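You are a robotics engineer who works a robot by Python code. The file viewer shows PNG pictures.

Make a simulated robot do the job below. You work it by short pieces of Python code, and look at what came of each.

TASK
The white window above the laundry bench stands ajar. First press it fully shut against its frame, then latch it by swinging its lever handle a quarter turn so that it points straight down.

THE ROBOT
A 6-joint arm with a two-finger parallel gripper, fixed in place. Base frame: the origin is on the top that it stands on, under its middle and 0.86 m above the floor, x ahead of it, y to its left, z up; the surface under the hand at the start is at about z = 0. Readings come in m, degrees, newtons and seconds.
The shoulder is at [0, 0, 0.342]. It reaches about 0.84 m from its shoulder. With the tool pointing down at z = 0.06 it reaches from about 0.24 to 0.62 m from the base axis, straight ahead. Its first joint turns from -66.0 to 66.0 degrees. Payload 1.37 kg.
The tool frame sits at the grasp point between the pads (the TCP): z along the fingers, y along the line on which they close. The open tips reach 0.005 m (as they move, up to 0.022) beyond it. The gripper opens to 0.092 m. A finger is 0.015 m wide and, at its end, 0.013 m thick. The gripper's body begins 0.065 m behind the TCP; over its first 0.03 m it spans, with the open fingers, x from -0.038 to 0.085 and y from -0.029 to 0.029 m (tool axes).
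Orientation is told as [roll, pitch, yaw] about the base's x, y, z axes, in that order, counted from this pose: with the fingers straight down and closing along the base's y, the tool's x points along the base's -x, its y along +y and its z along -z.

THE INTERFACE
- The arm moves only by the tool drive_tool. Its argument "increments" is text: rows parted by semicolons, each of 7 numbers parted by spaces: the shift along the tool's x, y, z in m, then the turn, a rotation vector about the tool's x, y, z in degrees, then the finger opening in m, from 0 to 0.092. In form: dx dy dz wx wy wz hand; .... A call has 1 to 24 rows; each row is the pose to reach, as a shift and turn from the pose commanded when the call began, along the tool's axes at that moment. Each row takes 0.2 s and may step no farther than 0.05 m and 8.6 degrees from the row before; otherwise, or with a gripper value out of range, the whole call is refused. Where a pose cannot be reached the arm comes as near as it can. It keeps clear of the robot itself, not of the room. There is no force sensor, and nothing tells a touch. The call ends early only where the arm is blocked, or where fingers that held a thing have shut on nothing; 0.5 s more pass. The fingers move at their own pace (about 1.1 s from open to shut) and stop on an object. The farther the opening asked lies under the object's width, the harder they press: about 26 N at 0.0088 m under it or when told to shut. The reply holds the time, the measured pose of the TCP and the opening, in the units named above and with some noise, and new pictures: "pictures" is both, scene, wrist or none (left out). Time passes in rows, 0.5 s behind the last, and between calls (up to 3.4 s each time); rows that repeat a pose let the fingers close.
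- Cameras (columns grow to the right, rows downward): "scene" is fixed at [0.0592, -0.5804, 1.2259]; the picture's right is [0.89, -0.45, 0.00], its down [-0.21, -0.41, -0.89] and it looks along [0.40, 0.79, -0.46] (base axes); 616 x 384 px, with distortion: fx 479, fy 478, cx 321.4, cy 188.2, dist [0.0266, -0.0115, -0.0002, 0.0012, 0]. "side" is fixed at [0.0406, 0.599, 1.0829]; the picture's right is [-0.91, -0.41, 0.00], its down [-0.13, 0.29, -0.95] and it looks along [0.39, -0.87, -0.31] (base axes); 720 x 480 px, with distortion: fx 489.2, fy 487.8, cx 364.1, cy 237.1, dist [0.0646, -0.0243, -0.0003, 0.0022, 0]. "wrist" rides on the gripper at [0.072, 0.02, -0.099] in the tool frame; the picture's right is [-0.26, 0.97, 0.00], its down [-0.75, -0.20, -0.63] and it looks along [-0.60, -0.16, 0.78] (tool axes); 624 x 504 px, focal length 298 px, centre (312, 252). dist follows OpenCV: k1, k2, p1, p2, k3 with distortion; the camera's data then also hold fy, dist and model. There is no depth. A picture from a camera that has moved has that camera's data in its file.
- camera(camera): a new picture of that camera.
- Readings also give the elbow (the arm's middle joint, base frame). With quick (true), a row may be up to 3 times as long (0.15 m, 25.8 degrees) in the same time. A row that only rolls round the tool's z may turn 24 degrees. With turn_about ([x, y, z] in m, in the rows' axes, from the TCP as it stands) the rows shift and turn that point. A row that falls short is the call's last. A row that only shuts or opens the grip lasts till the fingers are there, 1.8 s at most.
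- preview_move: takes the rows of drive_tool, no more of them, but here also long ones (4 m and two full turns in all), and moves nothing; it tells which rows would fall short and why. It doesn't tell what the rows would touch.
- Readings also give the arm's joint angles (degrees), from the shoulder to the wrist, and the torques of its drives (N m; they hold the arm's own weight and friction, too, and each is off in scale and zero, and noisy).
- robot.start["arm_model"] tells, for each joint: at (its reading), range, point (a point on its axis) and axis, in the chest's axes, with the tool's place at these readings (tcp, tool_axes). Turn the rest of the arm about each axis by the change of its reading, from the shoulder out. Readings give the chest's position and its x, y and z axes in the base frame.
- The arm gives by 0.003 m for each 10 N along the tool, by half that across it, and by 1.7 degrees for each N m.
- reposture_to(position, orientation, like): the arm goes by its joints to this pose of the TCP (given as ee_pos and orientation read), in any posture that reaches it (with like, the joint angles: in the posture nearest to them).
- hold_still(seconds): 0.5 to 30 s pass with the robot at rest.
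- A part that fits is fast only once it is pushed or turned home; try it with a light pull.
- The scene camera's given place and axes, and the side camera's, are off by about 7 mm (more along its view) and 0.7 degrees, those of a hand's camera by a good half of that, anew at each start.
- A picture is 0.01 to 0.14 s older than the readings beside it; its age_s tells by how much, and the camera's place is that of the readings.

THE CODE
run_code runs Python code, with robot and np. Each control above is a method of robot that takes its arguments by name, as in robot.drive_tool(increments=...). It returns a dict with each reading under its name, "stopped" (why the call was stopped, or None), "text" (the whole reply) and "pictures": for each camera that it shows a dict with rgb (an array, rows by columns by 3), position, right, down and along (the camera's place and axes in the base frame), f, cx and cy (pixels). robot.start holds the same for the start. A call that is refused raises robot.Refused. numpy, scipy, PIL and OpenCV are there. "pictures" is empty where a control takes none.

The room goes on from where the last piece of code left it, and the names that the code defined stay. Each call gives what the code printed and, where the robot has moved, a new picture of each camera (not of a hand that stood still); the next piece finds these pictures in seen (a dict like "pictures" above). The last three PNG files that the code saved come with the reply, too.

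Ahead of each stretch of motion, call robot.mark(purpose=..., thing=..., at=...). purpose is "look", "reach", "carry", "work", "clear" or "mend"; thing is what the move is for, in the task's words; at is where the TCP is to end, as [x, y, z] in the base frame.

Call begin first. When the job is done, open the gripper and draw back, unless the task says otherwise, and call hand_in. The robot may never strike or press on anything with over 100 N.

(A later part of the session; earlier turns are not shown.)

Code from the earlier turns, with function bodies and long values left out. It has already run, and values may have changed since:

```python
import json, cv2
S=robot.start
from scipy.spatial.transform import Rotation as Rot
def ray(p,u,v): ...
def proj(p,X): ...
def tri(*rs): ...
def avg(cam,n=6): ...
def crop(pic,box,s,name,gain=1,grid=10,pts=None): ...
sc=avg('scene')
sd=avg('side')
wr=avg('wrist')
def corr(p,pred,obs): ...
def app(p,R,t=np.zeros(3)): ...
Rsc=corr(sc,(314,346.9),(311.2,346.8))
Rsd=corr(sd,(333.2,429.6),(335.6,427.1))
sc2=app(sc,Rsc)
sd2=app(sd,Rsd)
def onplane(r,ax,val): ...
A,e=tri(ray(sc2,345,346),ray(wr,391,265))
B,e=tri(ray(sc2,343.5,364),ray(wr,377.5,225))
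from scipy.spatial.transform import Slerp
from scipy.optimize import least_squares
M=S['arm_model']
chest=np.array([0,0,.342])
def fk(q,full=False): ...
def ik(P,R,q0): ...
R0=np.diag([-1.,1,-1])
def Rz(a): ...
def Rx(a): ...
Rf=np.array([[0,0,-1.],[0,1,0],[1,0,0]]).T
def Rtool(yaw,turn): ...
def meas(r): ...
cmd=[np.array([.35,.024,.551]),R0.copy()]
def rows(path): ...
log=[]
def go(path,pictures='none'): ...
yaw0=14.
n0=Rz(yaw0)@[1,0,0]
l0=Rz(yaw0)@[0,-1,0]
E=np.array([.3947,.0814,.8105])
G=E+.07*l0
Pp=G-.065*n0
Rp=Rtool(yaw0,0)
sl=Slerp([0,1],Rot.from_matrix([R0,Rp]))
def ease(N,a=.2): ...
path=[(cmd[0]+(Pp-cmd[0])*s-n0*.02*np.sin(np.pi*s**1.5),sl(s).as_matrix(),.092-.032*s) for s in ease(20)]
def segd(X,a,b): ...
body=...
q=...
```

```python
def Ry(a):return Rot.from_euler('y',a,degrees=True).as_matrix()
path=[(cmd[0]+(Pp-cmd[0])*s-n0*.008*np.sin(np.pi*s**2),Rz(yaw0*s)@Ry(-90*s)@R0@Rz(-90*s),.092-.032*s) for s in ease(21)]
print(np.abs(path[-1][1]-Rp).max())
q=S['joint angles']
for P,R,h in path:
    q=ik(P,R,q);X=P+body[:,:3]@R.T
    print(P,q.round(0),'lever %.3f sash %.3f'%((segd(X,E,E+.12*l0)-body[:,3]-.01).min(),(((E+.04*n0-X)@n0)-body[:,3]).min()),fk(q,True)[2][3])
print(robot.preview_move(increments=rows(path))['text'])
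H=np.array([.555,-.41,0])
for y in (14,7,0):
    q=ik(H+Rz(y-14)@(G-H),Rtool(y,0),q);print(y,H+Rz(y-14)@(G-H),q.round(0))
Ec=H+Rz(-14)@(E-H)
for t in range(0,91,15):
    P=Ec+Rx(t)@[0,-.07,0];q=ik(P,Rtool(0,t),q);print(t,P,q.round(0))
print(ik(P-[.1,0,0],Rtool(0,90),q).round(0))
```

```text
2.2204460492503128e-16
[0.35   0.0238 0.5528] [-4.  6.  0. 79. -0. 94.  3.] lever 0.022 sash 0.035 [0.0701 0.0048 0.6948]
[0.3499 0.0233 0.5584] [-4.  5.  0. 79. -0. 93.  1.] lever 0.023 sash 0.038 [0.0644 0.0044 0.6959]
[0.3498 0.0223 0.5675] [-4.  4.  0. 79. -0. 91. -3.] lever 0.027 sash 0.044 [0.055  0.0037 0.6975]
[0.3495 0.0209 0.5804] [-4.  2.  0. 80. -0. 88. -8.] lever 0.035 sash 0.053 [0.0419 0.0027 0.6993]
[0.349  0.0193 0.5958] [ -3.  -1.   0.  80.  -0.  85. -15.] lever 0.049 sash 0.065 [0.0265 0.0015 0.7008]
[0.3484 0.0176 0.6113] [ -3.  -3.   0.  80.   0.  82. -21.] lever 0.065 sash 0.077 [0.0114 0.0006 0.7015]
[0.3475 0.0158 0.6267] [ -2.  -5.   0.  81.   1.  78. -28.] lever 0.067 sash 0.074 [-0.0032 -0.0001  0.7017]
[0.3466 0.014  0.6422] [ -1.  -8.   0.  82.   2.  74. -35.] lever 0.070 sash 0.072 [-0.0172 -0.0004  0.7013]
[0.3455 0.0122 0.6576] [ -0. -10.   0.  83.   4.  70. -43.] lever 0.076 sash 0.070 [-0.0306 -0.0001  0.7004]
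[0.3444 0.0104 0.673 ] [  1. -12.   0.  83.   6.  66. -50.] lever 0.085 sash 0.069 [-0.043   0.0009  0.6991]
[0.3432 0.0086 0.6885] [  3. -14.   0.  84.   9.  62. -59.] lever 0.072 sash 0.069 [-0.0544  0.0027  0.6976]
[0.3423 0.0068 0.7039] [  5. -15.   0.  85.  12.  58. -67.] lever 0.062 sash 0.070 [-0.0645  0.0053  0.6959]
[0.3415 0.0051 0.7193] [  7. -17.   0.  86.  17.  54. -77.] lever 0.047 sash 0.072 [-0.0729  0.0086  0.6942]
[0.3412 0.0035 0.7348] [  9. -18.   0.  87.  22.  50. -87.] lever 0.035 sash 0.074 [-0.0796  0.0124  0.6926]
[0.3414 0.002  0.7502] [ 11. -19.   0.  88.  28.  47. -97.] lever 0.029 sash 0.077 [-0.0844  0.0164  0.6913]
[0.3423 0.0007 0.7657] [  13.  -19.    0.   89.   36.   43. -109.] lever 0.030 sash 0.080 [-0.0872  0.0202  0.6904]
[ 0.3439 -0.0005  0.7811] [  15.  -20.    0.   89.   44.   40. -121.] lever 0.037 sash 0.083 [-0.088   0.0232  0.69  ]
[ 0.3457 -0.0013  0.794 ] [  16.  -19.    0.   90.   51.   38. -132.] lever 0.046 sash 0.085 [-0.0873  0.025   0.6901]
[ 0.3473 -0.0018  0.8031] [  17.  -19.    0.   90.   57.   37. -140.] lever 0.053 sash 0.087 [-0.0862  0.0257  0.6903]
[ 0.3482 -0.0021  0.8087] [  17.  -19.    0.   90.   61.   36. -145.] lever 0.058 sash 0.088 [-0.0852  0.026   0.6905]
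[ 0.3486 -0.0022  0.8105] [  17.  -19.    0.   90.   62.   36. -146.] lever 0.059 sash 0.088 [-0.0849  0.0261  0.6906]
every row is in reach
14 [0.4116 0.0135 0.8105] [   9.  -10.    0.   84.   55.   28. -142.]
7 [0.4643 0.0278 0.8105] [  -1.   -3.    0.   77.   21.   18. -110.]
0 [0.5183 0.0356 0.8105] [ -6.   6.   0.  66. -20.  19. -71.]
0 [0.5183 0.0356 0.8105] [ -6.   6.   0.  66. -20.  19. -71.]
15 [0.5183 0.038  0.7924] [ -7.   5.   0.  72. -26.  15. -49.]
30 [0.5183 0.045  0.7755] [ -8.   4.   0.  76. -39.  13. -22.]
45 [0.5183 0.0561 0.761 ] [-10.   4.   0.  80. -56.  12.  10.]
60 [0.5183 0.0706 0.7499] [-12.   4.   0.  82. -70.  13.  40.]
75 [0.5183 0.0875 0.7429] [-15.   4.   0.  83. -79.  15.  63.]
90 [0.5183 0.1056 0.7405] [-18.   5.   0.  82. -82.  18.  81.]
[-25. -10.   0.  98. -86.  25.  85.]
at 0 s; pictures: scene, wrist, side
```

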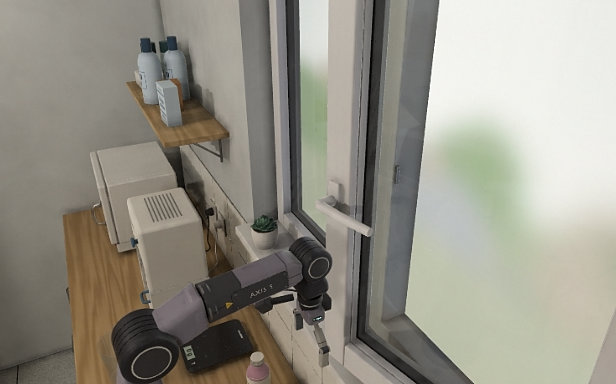

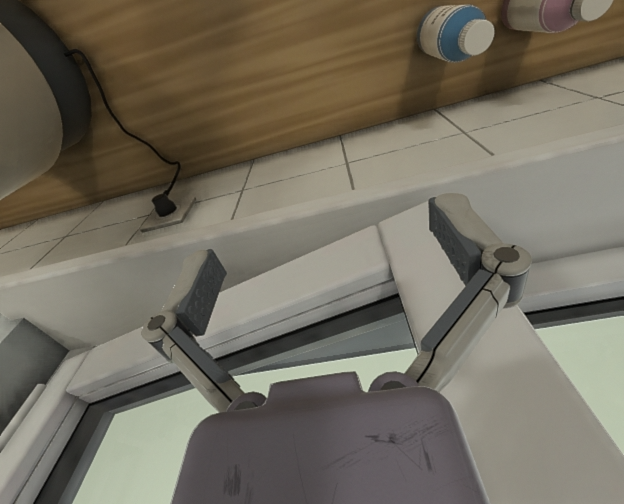

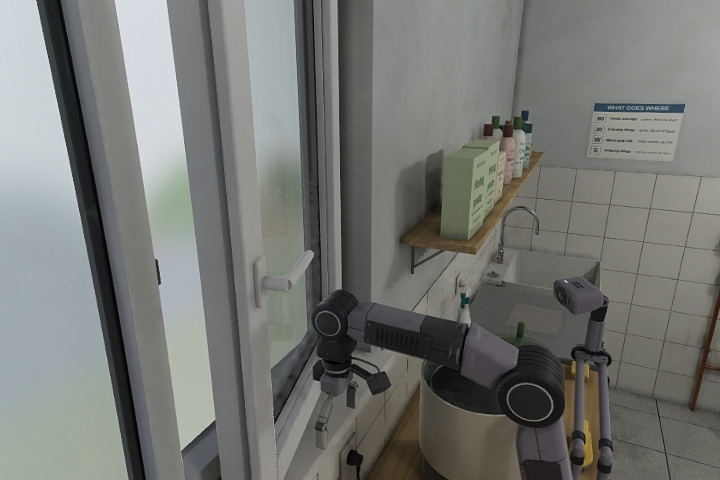

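```python
robot.mark(purpose='reach',thing='lever handle of the white window',at=G.round(4).tolist())
r=go(path)
```

```text
clock: 4.6
ee_pos: [0.3494, -0.0024, 0.8099]
orientation: [-90.2, -0.1, 103.9]
opening: 0.0592
joint angles: [17.3, -19.3, 0.0, 90.7, 62.4, 35.7, -147.0]
joint torques: [-0.39, -2.42, -0.35, -3.34, 0.44, -0.23, -0.05]
elbow: [-0.0844, 0.0259, 0.6896]
joints allow a turn about the tool's z of: [320.0, -20.0]
chest position: [-0.0003, 0.0001, 0.3413]
chest axes: [[1.0, 0.0, 0.0], [0.0, 1.0, 0.0], [0.0, 0.0, 1.0]]
stopped None err [ 0.0008 -0.0002 -0.0006] [ 0.1453 -0.17   -0.1002]
at 5 s; pictures: scene, wrist, side
```

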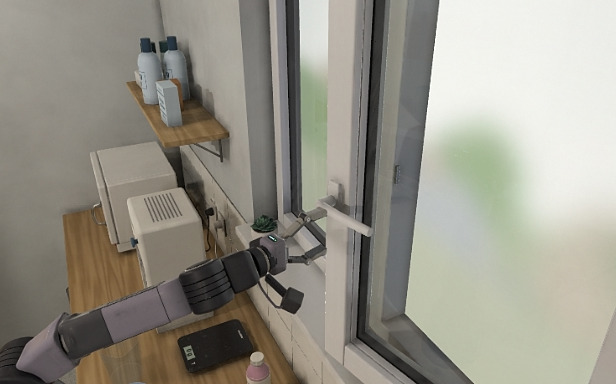

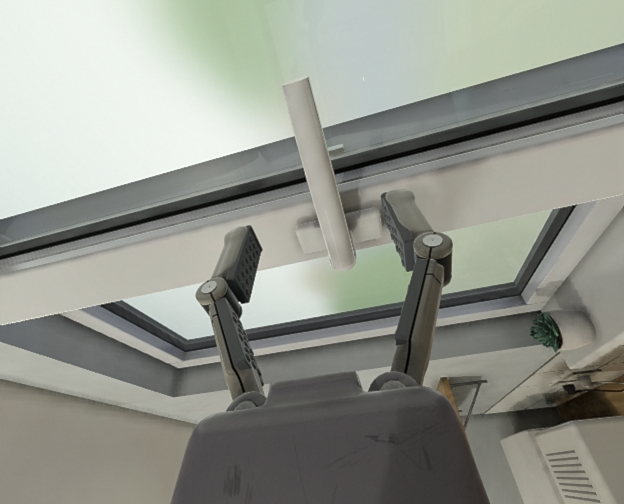

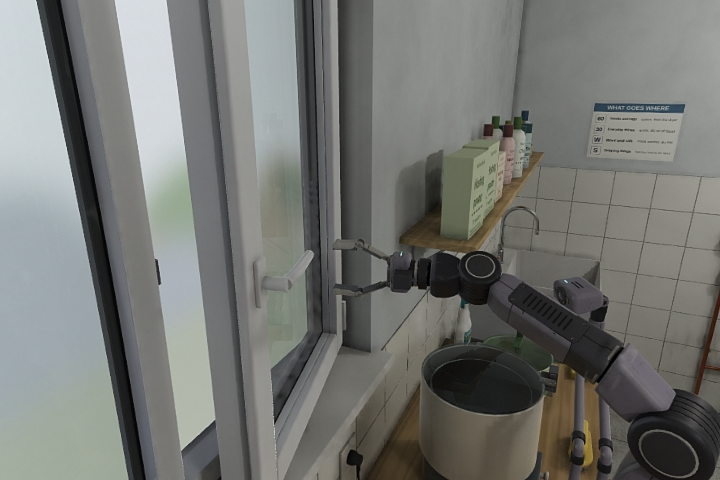

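```python
scB=avg('scene');sdB=avg('side');wrB=avg('wrist')
PB,RB=meas(r)
F=np.array([PB+RB@[0,s*.036,.016] for s in(1,-1)])
pts=[E,E+.12*l0,[.4248,.0877,.8091]]
crop(wrB,(200,60,470,310),4,'a.png',1.3,grid=20,pts=proj(wrB,np.r_[pts,F]))
crop(scB,(250,170,380,280),9,'b.png',1.3,pts=proj(app(scB,Rsc),np.r_[pts,F]))
crop(sdB,(290,225,420,365),8,'c.png',1.6,pts=proj(app(sdB,Rsd),np.r_[pts,F]))
print({a:b for a,b in wrB.items() if a!='rgb'})
```

```text
{'position': array([ 0.2705, -0.0961,  0.789 ]), 'right': array([-0.06  ,  0.2543, -0.9653]), 'down': array([-0.7875,  0.5821,  0.2024]), 'along': array([0.6134, 0.7723, 0.1654]), 'f': 297.5, 'cx': 312.0, 'cy': 252.0, 'age_s': 0.021}
at 5 s; pictures: a.png, b.png, c.png
```

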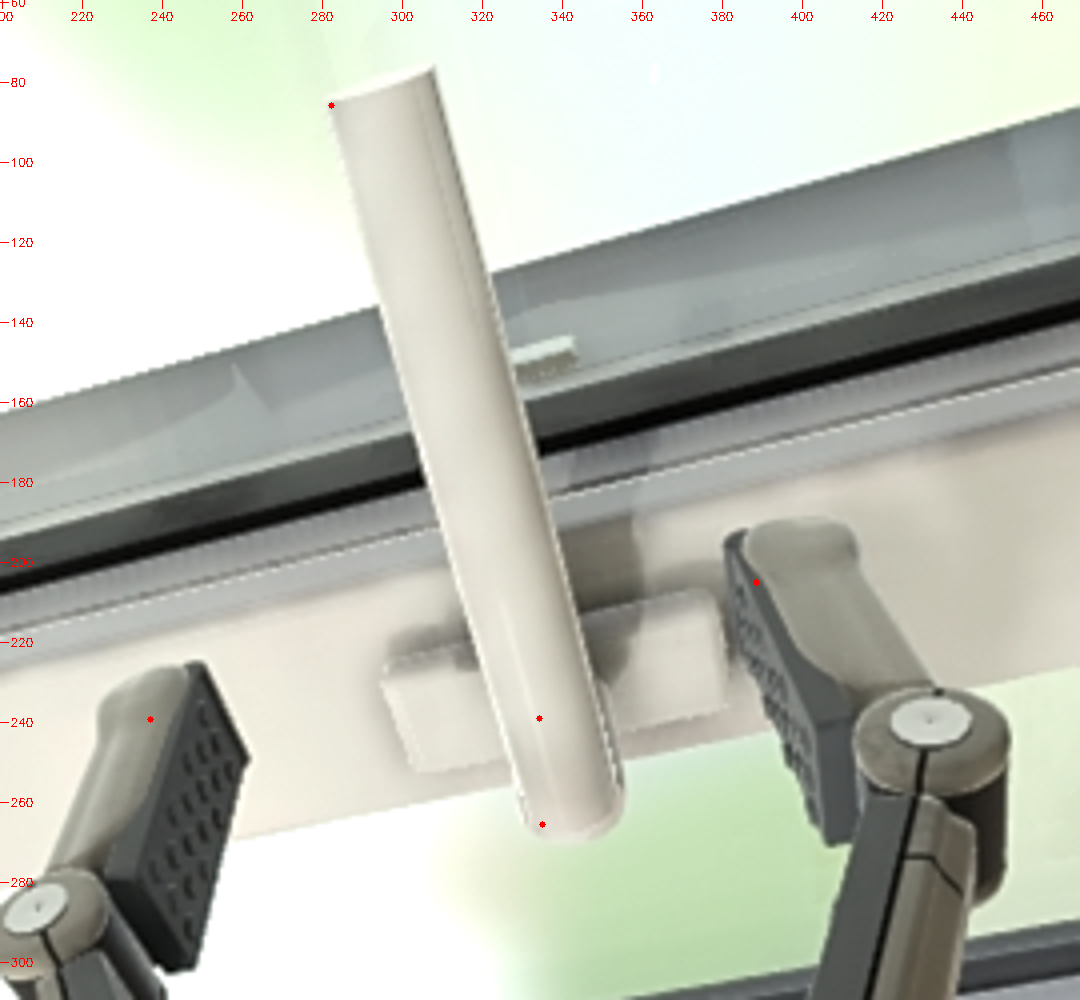

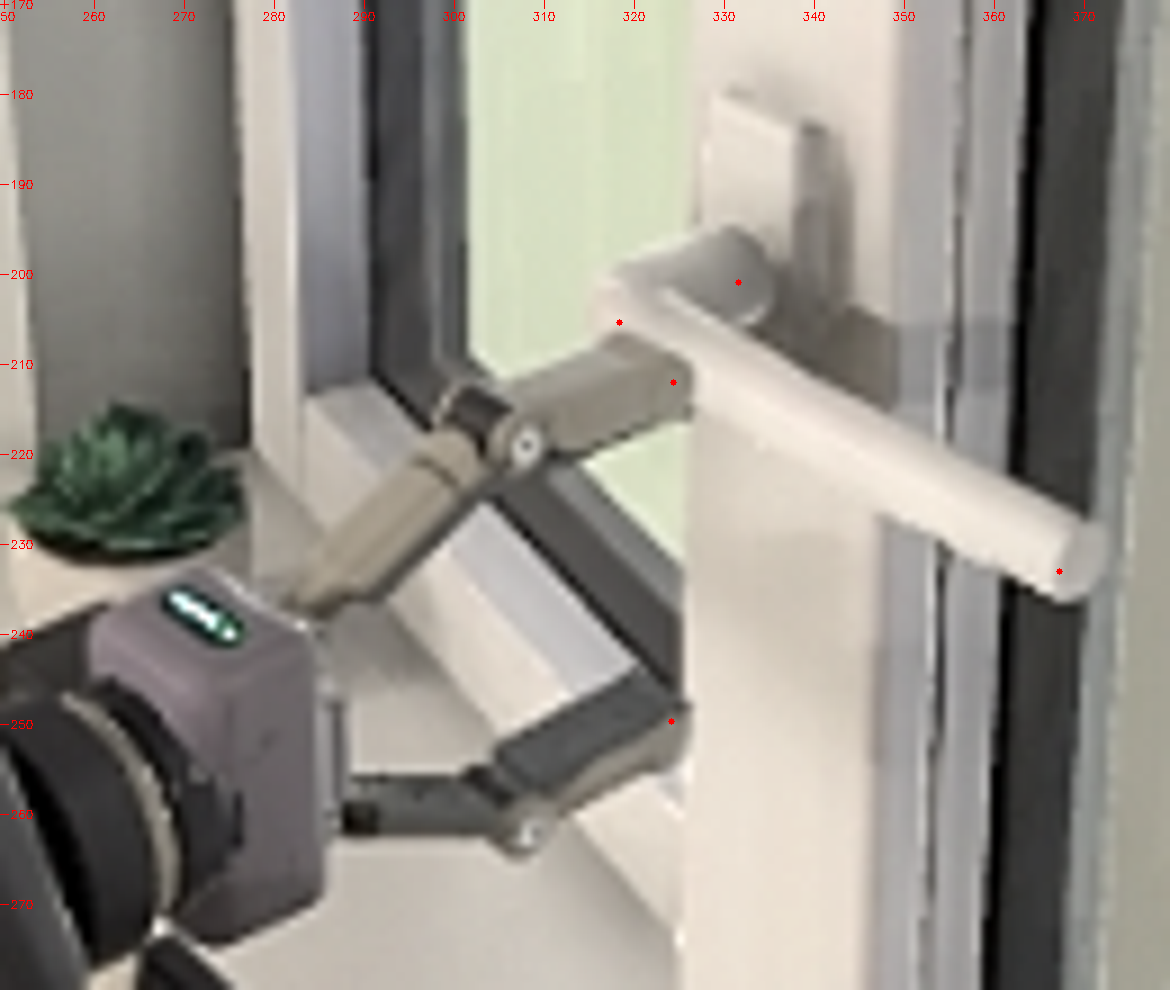

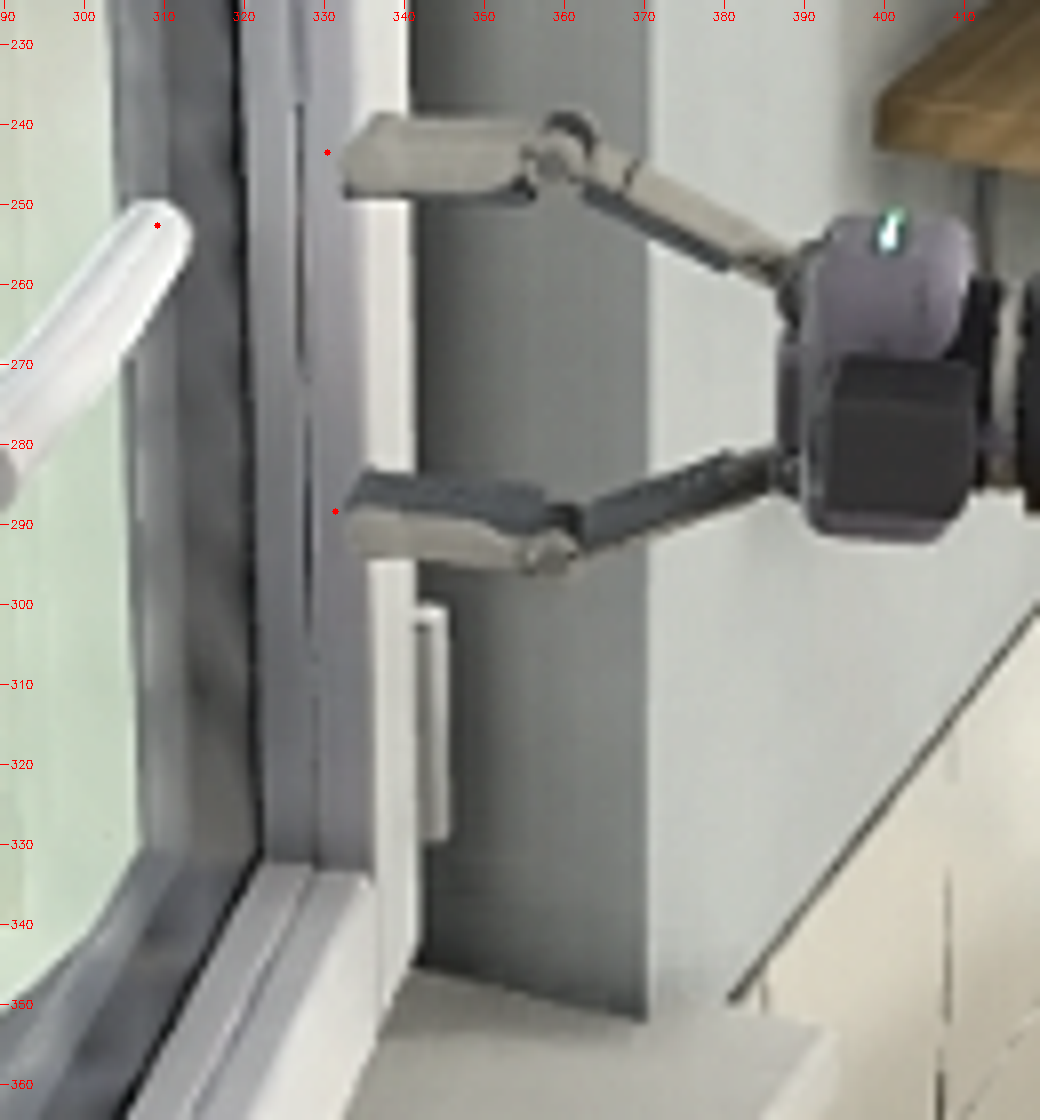

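```python
PA,RA=meas(S)
views={'sc':(sc,0,None),'sd':(sd,1,None),'wA':(wr,2,RA),'wB':(wrB,2,RB)}
def camv(name,x):
    p,i,Rt=views[name];w=x[6*i:6*i+3];t=x[6*i+3:6*i+6]
    if Rt is not None:w=Rt@w;t=Rt@t
    return app(p,Rot.from_rotvec(w).as_matrix(),t)
stat={'tip':{'sc':(369.5,231.8),'sd':(309.3,254),'wB':(295.3,80.3)},
'elbow':{'sc':(319.5,203.5),'sd':(286,284)},
'neck':{'sc':(332,200.3),'sd':(264,282.3),'wB':(340.5,231.5)},
'rosetop':{'sc':(333,182.3),'sd':(261.3,260),'wB':(299,240)},
'rosebot':{'sd':(264,304.3),'wB':(380,222.5)},
'keepbot':{'sc':(395,183),'sd':(159,284),'wB':(343.5,148)},
'railtop':{'sc':(345,346),'wA':(391,265)},'railbot':{'sc':(343.5,364),'wA':(377.5,224)},
'hrailtop':{'wA':(66.5,390),'sd':(336,334.3)},'hgask':{'wA':(88.5,403),'sd':(322.3,332.3)},'hglass':{'wA':(114.7,413.7),'sd':(307,331)},
'reveal':{'wA':(23.5,317.7),'sd':(370.3,352)},'reveal2':{'wA':(68.5,349.7),'sd':(341.3,345.3)},'hinge':{'wA':(41.5,384),'sd':(343.8,329)}}
del stat['reveal2']
names=list(stat)
X0=np.array([tri(*[ray(views[v][0],*uv) for v,uv in stat[n].items()])[0] for n in names])
wc=np.array(M['point'][5])+chest;wa=np.array(M['axis'][5])
def res(x,verbose=False):
    C={v:camv(v,x) for v in views};a,bB,cB,bA,cA,w=x[18:24];X=x[24:].reshape(-1,3);out=[]
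    obs=[('wB',PB+RB@[a,-bB,cB],(208.75,286.25)),('wB',PB+RB@[a,bB,cB],(432.25,239.75)),('sc',PB+RB@[a,-bB,cB],(307.8,218.8)),('sc',PB+RB@[a,bB,cB],(308.5,261.9)),
     ('sd',PB+RB@[-a,-bB,cB],(358.4,244.6)),('sd',PB+RB@[-a,bB,cB],(358.25,294.25)),('wA',PA+RA@[a,-bA,cA],(155.7,322.1)),('wA',PA+RA@[a,bA,cA],(506,254.25)),
     ('sc',wc-w*wa,(318.3,267.3)),('sd',wc+w*wa,(327.3,322.8))]
    for v,P,uv in obs:
        e=proj(C[v],P)[0]-uv;out+=list(e/(1.2 if v[0]=='w' else .5))
        if verbose:print(v,e)
    for n,P in zip(names,X):
        es=[proj(C[v],P)[0]-uv for v,uv in stat[n].items()];out+=list(np.ravel(es)/.8)
        if verbose:print(n,P,np.round(es,1).tolist())
    D=dict(zip(names,X))
    out+=[(D['tip'][2]-D['elbow'][2])/.002,(D['neck'][2]-D['elbow'][2])/.0005,(D['railtop'][2]-D['hrailtop'][2])/.001,(bA-bB-(.0919-.0592)/2)/.0005,(a-.009)/.002]
    out+=list((D['rosetop']-D['rosebot'])[:2]/.0005)
    for i,s in enumerate((1,1,.55)):out+=list(x[6*i:6*i+3]/np.radians(.5*s))+list(x[6*i+3:6*i+6]/(.006*s))
    return np.array(out)
sol=least_squares(res,np.r_[np.zeros(18),.009,.04,-.025,.056,-.035,.04,X0.ravel()],x_scale=.01)
res(sol.x,True);print(sol.x[:24],sol.cost)
D=dict(zip(names,sol.x[24:].reshape(-1,3)))
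for a,b in(('elbow','tip'),('railtop','hrailtop')):
    d=D[b]-D[a];print(np.degrees(np.arctan2(d[0],-d[1])),np.linalg.norm(d))
cov=np.linalg.inv(sol.jac.T@sol.jac);print(np.sqrt(np.diag(cov))[24:].reshape(-1,3))
crop(wrB,(440,170,624,370),5,'a.png',1.5,grid=20)
```

```text
wB [ 0.5725 -0.3563]
wB [0.2112 0.1982]
sc [-0.2306  0.0257]
sc [-0.332  -0.2864]
sd [-0.2515  0.1403]
sd [0.0421 0.3568]
wA [-0.9013 -0.5411]
wA [-0.1634  0.222 ]
sc [0.285  0.0626]
sd [0.4683 0.0818]
tip [ 0.4275 -0.0344  0.8077] [[-0.6, 0.1], [-0.4, 0.2], [-0.1, -0.1]]
elbow [0.3974 0.0809 0.8075] [[-0.4, 1.5], [-0.6, 0.1]]
neck [0.4284 0.0866 0.8072] [[1.0, -0.3], [0.2, -0.1], [-0.4, 0.5]]
rosetop [0.43   0.0877 0.8419] [[0.7, 0.0], [-0.2, -0.9], [0.6, 0.4]]
rosebot [0.4301 0.0878 0.7743] [[0.2, -0.6], [0.3, 0.1]]
keepbot [0.5895 0.1207 0.7896] [[0.0, 0.0], [0.0, 0.2], [-0.1, -0.0]]
railtop [0.4496 0.0616 0.4677] [[0.5, -1.1], [-0.3, -0.4]]
railbot [0.4452 0.0608 0.4144] [[-0.3, 0.4], [0.1, 0.2]]
hrailtop [ 0.5512 -0.3518  0.4677] [[-0.2, -0.1], [-0.4, 0.2]]
hgask [ 0.5848 -0.3459  0.4699] [[0.1, -0.0], [0.2, -0.2]]
hglass [ 0.6247 -0.3379  0.4683] [[0.0, -0.0], [0.1, -0.1]]
reveal [ 0.5081 -0.4703  0.3625] [[0.1, 0.0], [0.2, -0.0]]
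hinge [ 0.5648 -0.4244  0.4433] [[0.0, 0.0], [0.1, -0.0]]
[-0.0006 -0.0029 -0.0094 -0.0003  0.0046 -0.0065  0.0036 -0.001   0.0021
  0.0031  0.0031 -0.0005 -0.0023 -0.0039  0.0013  0.0009 -0.0038 -0.0016
  0.0078  0.0395 -0.0238  0.0556 -0.0354  0.03  ] 13.6387705082693
14.627284399204724 0.11914677596921812
13.807600212268834 0.4256708409963519
[[0.0014 0.0011 0.0005]
 [0.0014 0.0016 0.0007]
 [0.0013 0.0013 0.0007]
 [0.0013 0.0012 0.0007]
 [0.0013 0.0012 0.0008]
 [0.0022 0.0016 0.0012]
 [0.0031 0.0011 0.0038]
 [0.0032 0.0012 0.005 ]
 [0.0051 0.0073 0.0039]
 [0.008  0.0105 0.0057]
 [0.0079 0.0091 0.0052]
 [0.0152 0.0336 0.0198]
 [0.0095 0.0157 0.0079]]
at 5 s; pictures: a.png
```

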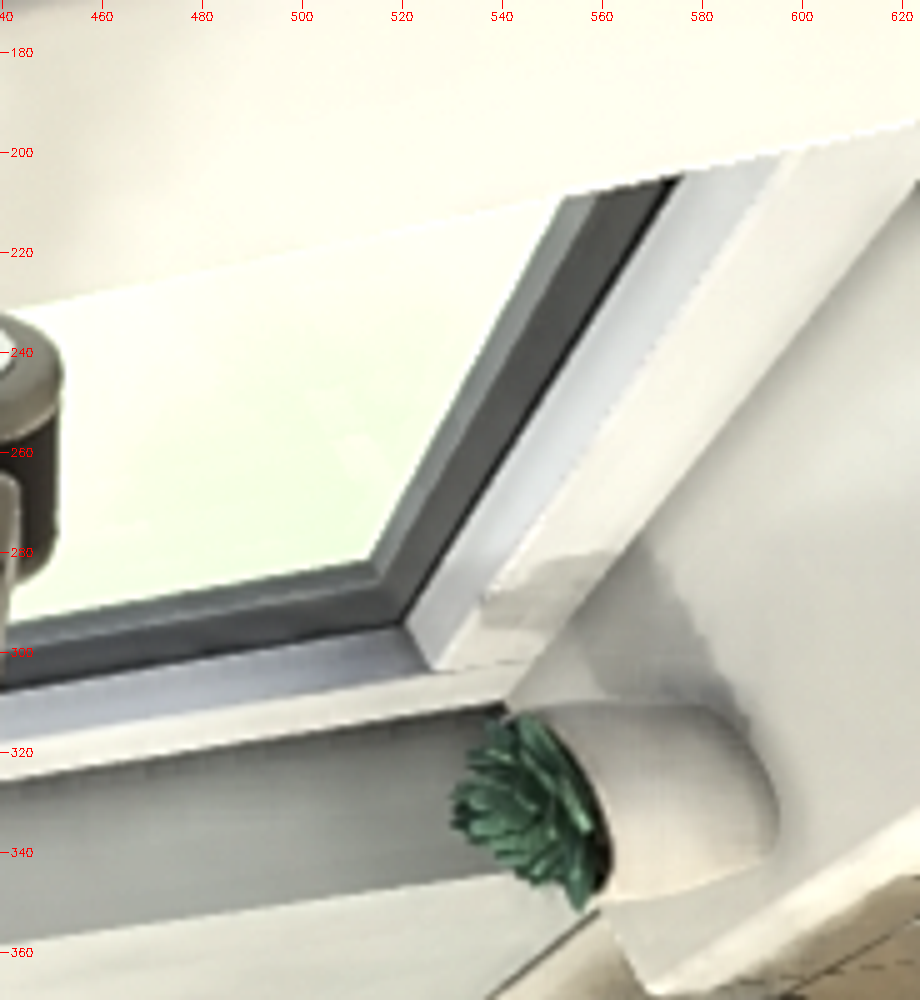

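```python
stat['fcorner']={'sc':(283.3,213.7),'wB':(527,303.5)}
stat['fgask']={'sc':(290.5,211.7),'wB':(520,294.3)}
stat['fglass']={'sc':(301.7,208.7),'wB':(513.3,281.3)}
stat['fsill']={'sc':(277.3,219.7),'wB':(540.7,309.7)}
names=list(stat)
X0=np.array([tri(*[ray(views[v][0],*uv) for v,uv in stat[n].items()])[0] for n in names])
def res2(x):
    D=dict(zip(names,x[24:].reshape(-1,3)))
    return np.r_[res(x),(D['fsill'][2]-D['reveal'][2])/.001]
sol=least_squares(res2,np.r_[sol.x[:24],X0.ravel()],x_scale=.01)
res(sol.x,True);print(sol.cost)
D=dict(zip(names,sol.x[24:].reshape(-1,3)));C={v:camv(v,sol.x) for v in views}
for a,b in(('elbow','tip'),('railtop','hrailtop')):
    d=D[b]-D[a];print(np.degrees(np.arctan2(d[0],-d[1])),np.linalg.norm(d))
z=D['fsill'][2]
print('fixed frame',[onplane(ray(C['wA'],*q),2,z) for q in[(532,262),(623,246.5),(68.5,349.7)]],onplane(ray(C['wB'],623,206),2,z))
print('wall/bench',[onplane(ray(C['wA'],*q),2,0) for q in[(0,229),(340,135.5),(623,57)]])
print('rail bottom',[onplane(ray(C['wA'],*q),2,D['railbot'][2]) for q in[(93.5,347),(427,201)]])
print('rail top',[onplane(ray(C['sd'],*q),2,D['railtop'][2]) for q in[(336,334.3),(276,459)]])
```

```text
wB [ 0.659  -0.2213]
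wB [0.1687 0.1522]
sc [-0.0929 -0.0541]
sc [-0.2846 -0.1976]
sd [-0.1871  0.1424]
sd [0.0883 0.3716]
wA [-0.8015 -0.309 ]
wA [-0.2327  0.092 ]
sc [0.2926 0.0962]
sd [ 0.4007 -0.0228]
tip [ 0.4276 -0.0345  0.8075] [[-0.5, 0.0], [-0.3, 0.2], [-0.1, -0.1]]
elbow [0.3978 0.0807 0.8072] [[-0.4, 1.5], [-0.7, 0.0]]
neck [0.4285 0.0868 0.8069] [[0.7, -0.4], [0.2, -0.1], [-0.4, 0.4]]
rosetop [0.4301 0.088  0.8417] [[0.4, -0.1], [-0.2, -0.9], [0.6, 0.3]]
rosebot [0.4301 0.0881 0.774 ] [[0.2, -0.5], [0.3, -0.0]]
keepbot [0.59   0.1211 0.789 ] [[-0.4, 0.0], [-0.1, 0.3], [-0.3, -0.3]]
railtop [0.4508 0.062  0.467 ] [[0.3, -1.0], [-0.3, -0.3]]
railbot [0.4465 0.0614 0.4132] [[-0.4, 0.5], [0.1, 0.3]]
hrailtop [ 0.5522 -0.3528  0.4671] [[-0.2, -0.1], [-0.5, 0.1]]
hgask [ 0.5846 -0.3451  0.4702] [[0.2, -0.0], [0.3, -0.3]]
hglass [ 0.6244 -0.3371  0.4687] [[0.1, -0.0], [0.1, -0.2]]
reveal [ 0.5066 -0.4653  0.3647] [[-0.0, 0.1], [0.1, 0.2]]
hinge [ 0.565  -0.424   0.4432] [[0.0, 0.0], [0.1, -0.0]]
fcorner [0.5964 0.7198 0.4074] [[0.2, -0.0], [0.0, 0.1]]
fgask [0.6138 0.6964 0.4226] [[0.4, -0.0], [0.1, 0.3]]
fglass [0.6612 0.7121 0.4137] [[0.1, 0.0], [0.0, 0.1]]
fsill [0.5901 0.7607 0.3647] [[0.1, -0.2], [0.2, 0.0]]
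15.519167562475308
14.522986158270413 0.1190694101779258
13.734044516868007 0.4270669436652069
fixed frame [array([0.5925, 0.249 , 0.3647]), array([0.5954, 0.353 , 0.3647]), array([ 0.5934, -0.4643,  0.3647])] [0.5921 0.3661 0.3647]
wall/bench [array([ 0.4912, -0.8611,  0.    ]), array([0.4935, 0.0488, 0.    ]), array([0.4937, 0.5834, 0.    ])]
rail bottom [array([ 0.5436, -0.3412,  0.4132]), array([0.4333, 0.1078, 0.4132])]
rail top [array([ 0.5514, -0.3537,  0.467 ]), array([0.4536, 0.0535, 0.467 ])]
at 5 s; pictures: none, as the robot has not moved
```

```python
yaw0=13.9
n0=Rz(yaw0)@[1,0,0];l0=Rz(yaw0)@[0,-1,0]
E=np.array([.3985,.0802,.8075]);RG=.072;G=E+RG*l0;H=np.array([.566,-.422,0])
P0=cmd[0].copy();dz=np.array([0,0,G[2]-P0[2]])
path=[(P0+(G-P0-dz)*s+dz*min(1,2*s),Rtool(yaw0,0),.06-.018*s) for s in ease(6,.3)]
path+=[(G,Rtool(yaw0,0),0.)]
robot.mark(purpose='reach',thing='lever handle of the white window',at=G.round(4).tolist())
r=go(path)
```

```text
clock: 7.1
ee_pos: [0.4146, 0.01, 0.8072]
orientation: [-90.0, 0.0, 103.9]
opening: 0.0159
joint angles: [9.2, -10.1, 0.0, 84.0, 57.2, 27.8, -143.8]
joint torques: [-0.61, -4.23, -0.45, -3.49, 0.26, -0.44, -0.01]
elbow: [-0.0301, 0.0042, 0.6988]
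joints allow a turn about the tool's z of: [310.0, -30.0]
chest position: [-0.0003, 0.0001, 0.3413]
chest axes: [[1.0, 0.0, 0.0], [0.0, 1.0, 0.0], [0.0, 0.0, 1.0]]
stopped None err [-0.0012 -0.0003 -0.0003] [-0.  0.  0.]
at 7 s; pictures: scene, wrist, side
```

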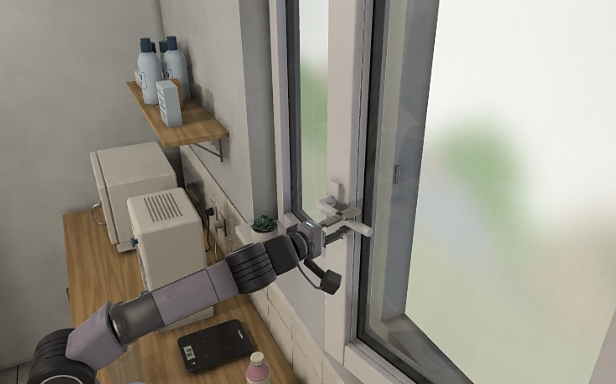

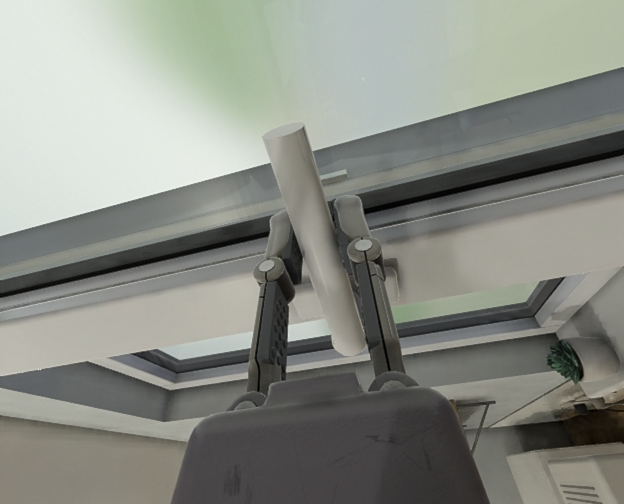

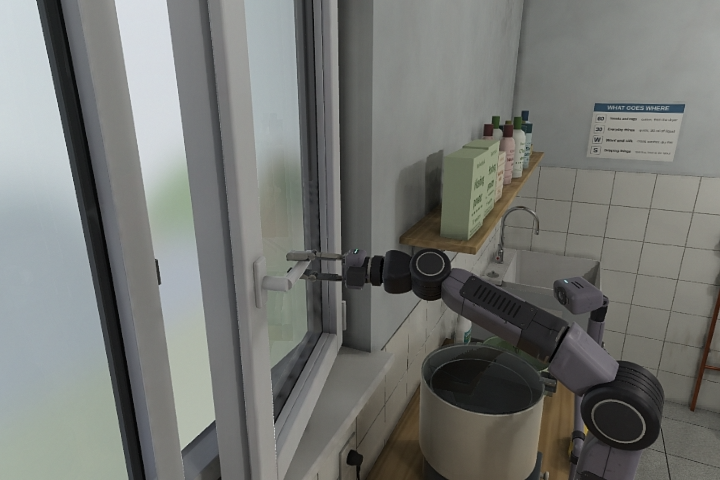

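```python
wrC=avg('wrist');PC,RC=meas(r)
def arc(y):return H+Rz(y-yaw0)@(G-H)
robot.mark(purpose='work',thing='white window: press it shut against its frame',at=arc(-.4).round(4).tolist())
ys=yaw0+(0.6-yaw0)*ease(14,.3)
r=go([(arc(y),Rtool(y,0),0.) for y in ys])
scD=avg('scene');sdD=avg('side');wrD=avg('wrist')
crop(wrC,(220,100,440,380),4,'a.png',1.4,grid=20)
crop(wrD,(220,100,440,380),4,'b.png',1.4,grid=20)
crop(sdD,(100,200,400,480),4,'c.png',1.5,grid=20)
```

```text
clock: 10.5
ee_pos: [0.5185, 0.0337, 0.8081]
orientation: [-90.0, 0.0, 90.7]
opening: 0.0159
joint angles: [-5.5, 5.8, 0.0, 67.0, -16.1, 17.8, -74.6]
joint torques: [-0.67, -7.92, -0.37, -4.61, 0.0, -0.8, -0.09]
elbow: [0.0654, 0.0058, 0.6946]
joints allow a turn about the tool's z of: [250.0, -100.0]
chest position: [-0.0003, 0.0001, 0.3413]
chest axes: [[1.0, 0.0, 0.0], [0.0, 1.0, 0.0], [0.0, 0.0, 1.0]]
stopped None err [-0.0008  0.0004  0.0006] [-0.   0.   0.1]
at 10 s; pictures: scene, wrist, side, a.png, b.png, c.png
```

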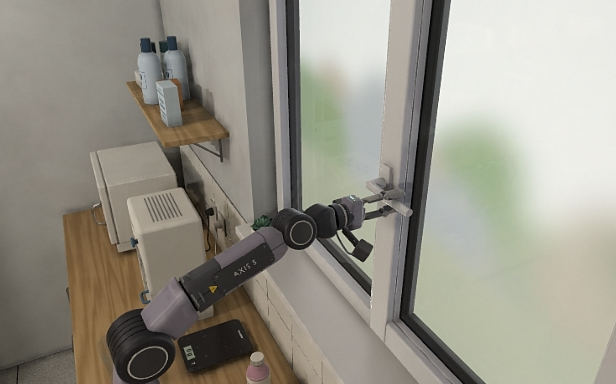

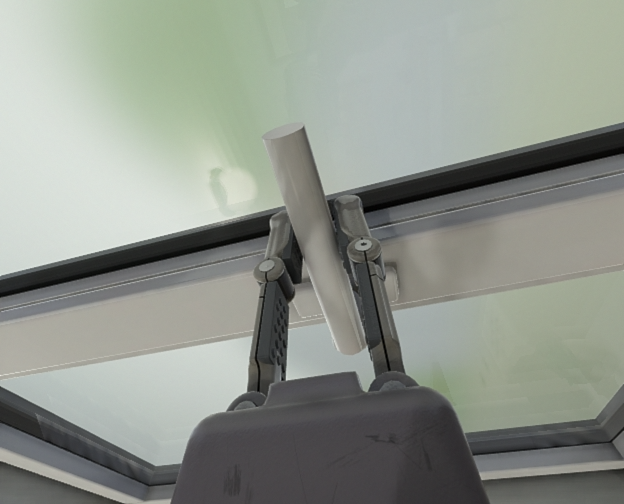

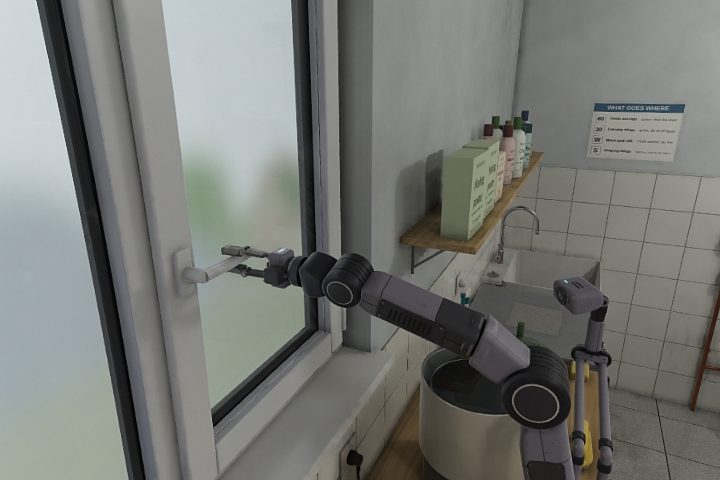

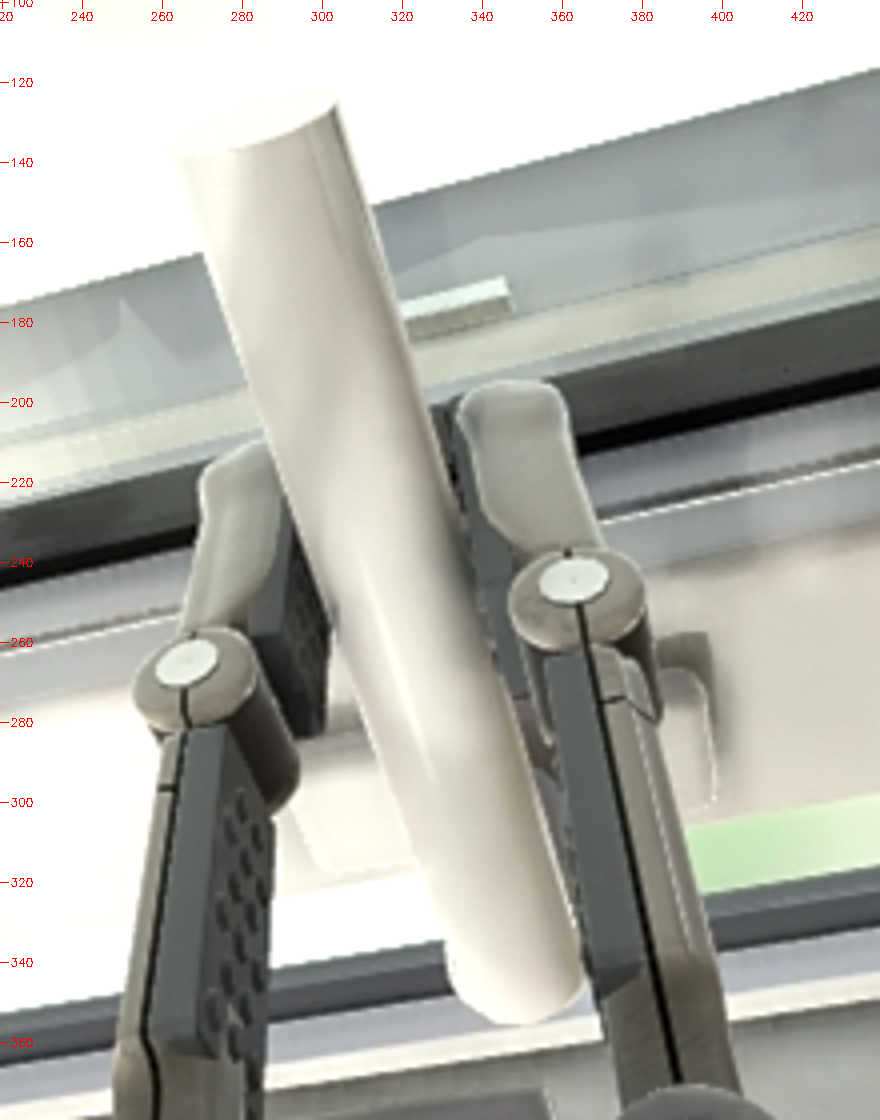

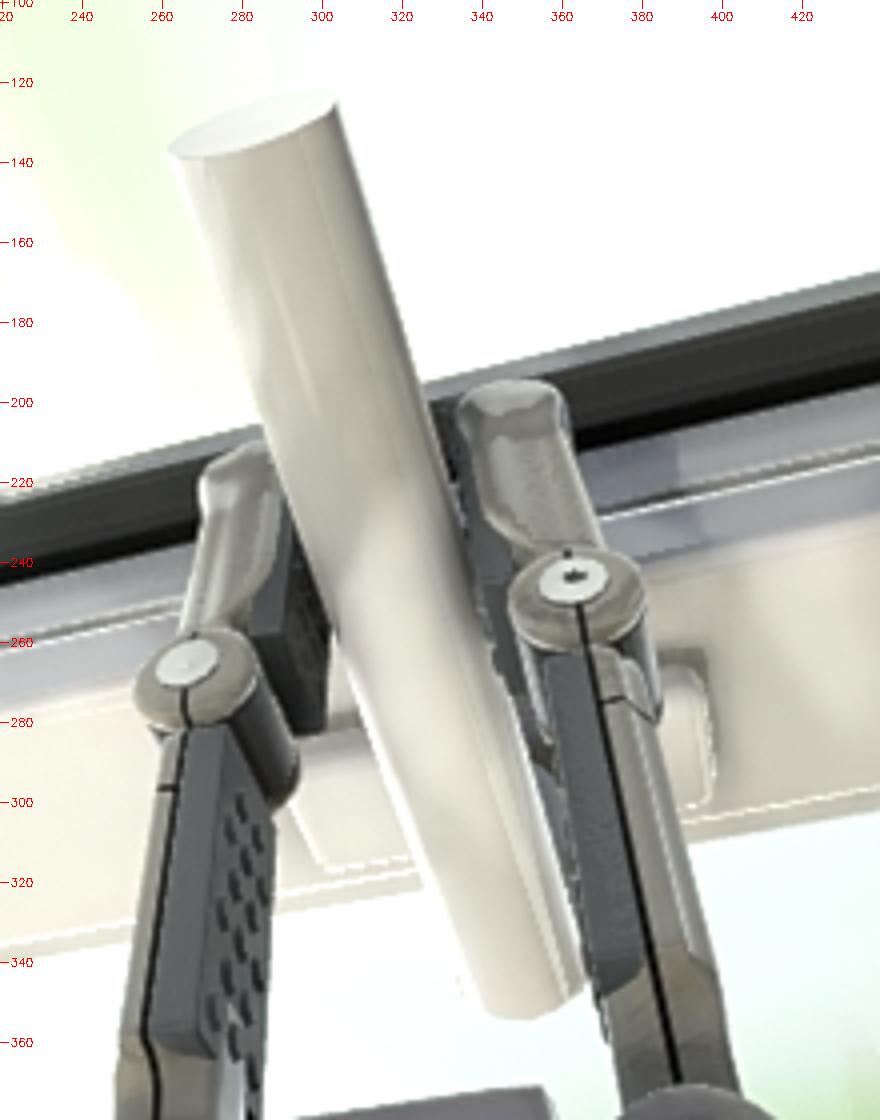

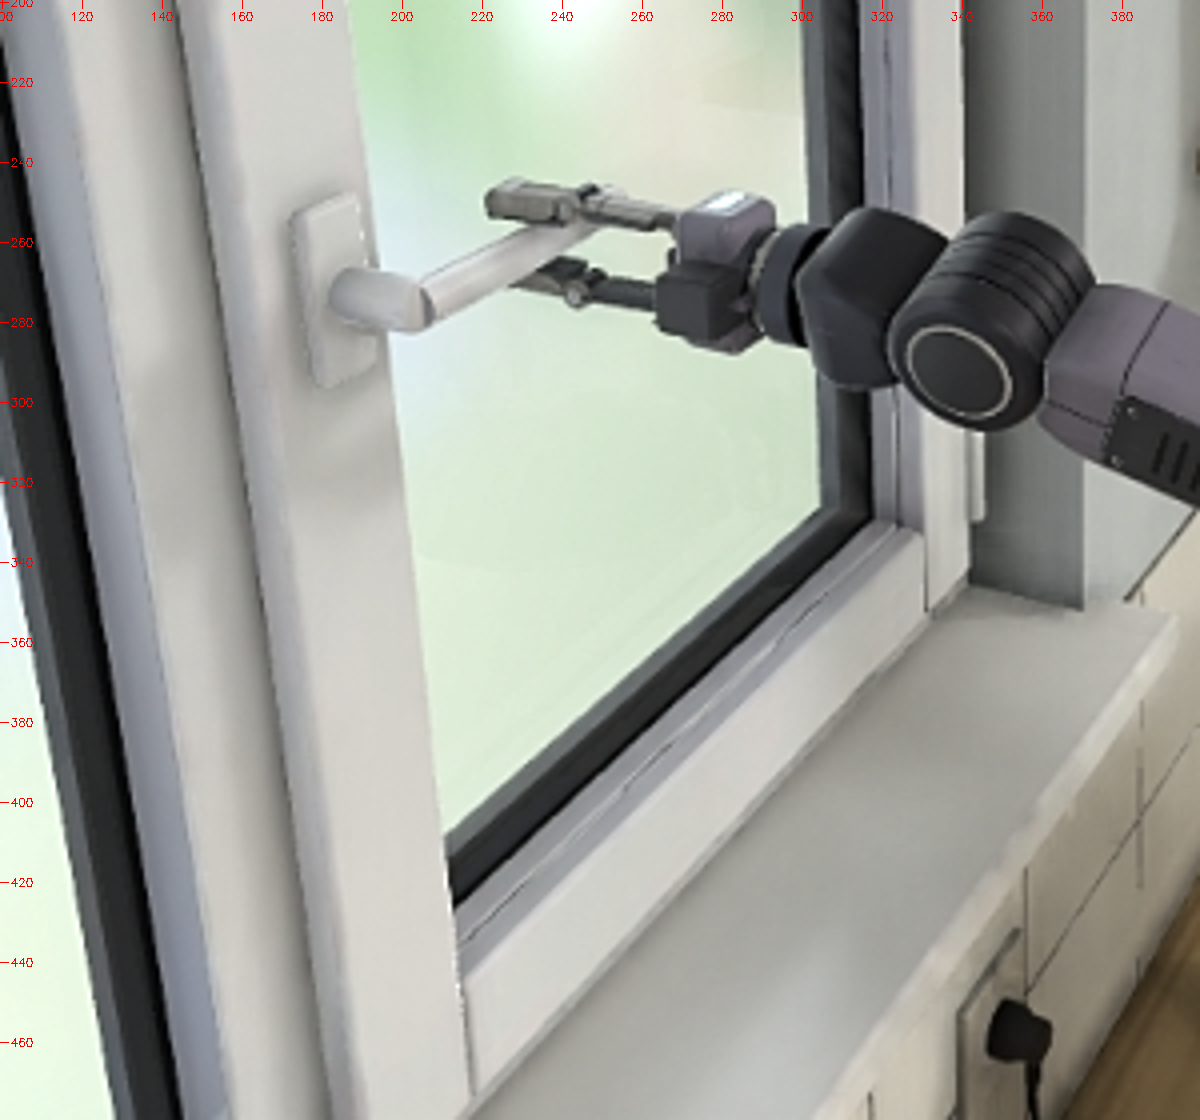

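```python
rD=r
ys=.6+(-.4-.6)*ease(4,.3)
r=go([(arc(y),Rtool(max(y,0),0),0.) for y in ys])
scE=avg('scene');sdE=avg('side');wrE=avg('wrist')
def shift(a,b,box):
    A=cv2.cvtColor(a['rgb'],cv2.COLOR_RGB2GRAY).astype(np.float32);B=cv2.cvtColor(b['rgb'],cv2.COLOR_RGB2GRAY).astype(np.float32)
    W=np.array([[1,0,box[0]],[0,1,box[1]]],np.float32)
    T=A[box[1]:box[3],box[0]:box[2]]
    m=cv2.matchTemplate(B[box[1]-8:box[3]+8,box[0]-12:box[2]+12],T,cv2.TM_CCOEFF_NORMED);j,i=np.unravel_index(m.argmax(),m.shape);W[0,2]+=i-12;W[1,2]+=j-8
    c,W=cv2.findTransformECC(T,B,W,cv2.MOTION_TRANSLATION,(3,100,1e-5),None,1)
    return round(c,3),W[:,2]-box[:2]
print('rose',shift(sdD,sdE,(165,240,198,302)),'lever in hand',shift(wrD,wrE,(255,115,315,160)))
print('px per mm',proj(C['sd'],[.551,.105,.8075])-proj(C['sd'],[.55,.105,.8075]))
print('F',(r['joint torques'][1]-rD['joint torques'][1])/.466)
crop(sdE,(100,200,400,480),4,'c.png',1.5,grid=20)
```

```text
clock: 11.5
ee_pos: [0.5209, 0.0333, 0.809]
orientation: [-90.0, 0.0, 90.2]
opening: 0.0159
joint angles: [-5.7, 6.2, 0.0, 66.4, -18.1, 18.2, -72.7]
joint torques: [-1.0, -3.4, -0.35, -5.19, -0.25, -1.76, 0.04]
elbow: [0.069, 0.0072, 0.6948]
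joints allow a turn about the tool's z of: [240.0, -100.0]
chest position: [-0.0003, 0.0001, 0.3413]
chest axes: [[1.0, 0.0, 0.0002], [0.0, 1.0, 0.0], [-0.0002, 0.0, 1.0]]
stopped None err [-0.0063 -0.0007  0.0015] [-0.   0.   0.2]
rose (0.982, array([-1.2928, -0.3385])) lever in hand (0.999, array([ 0.0568, -0.1278]))
px per mm [[-0.5368 -0.106 ]]
F 9.699570815450642
at 12 s; pictures: scene, wrist, side, c.png
```

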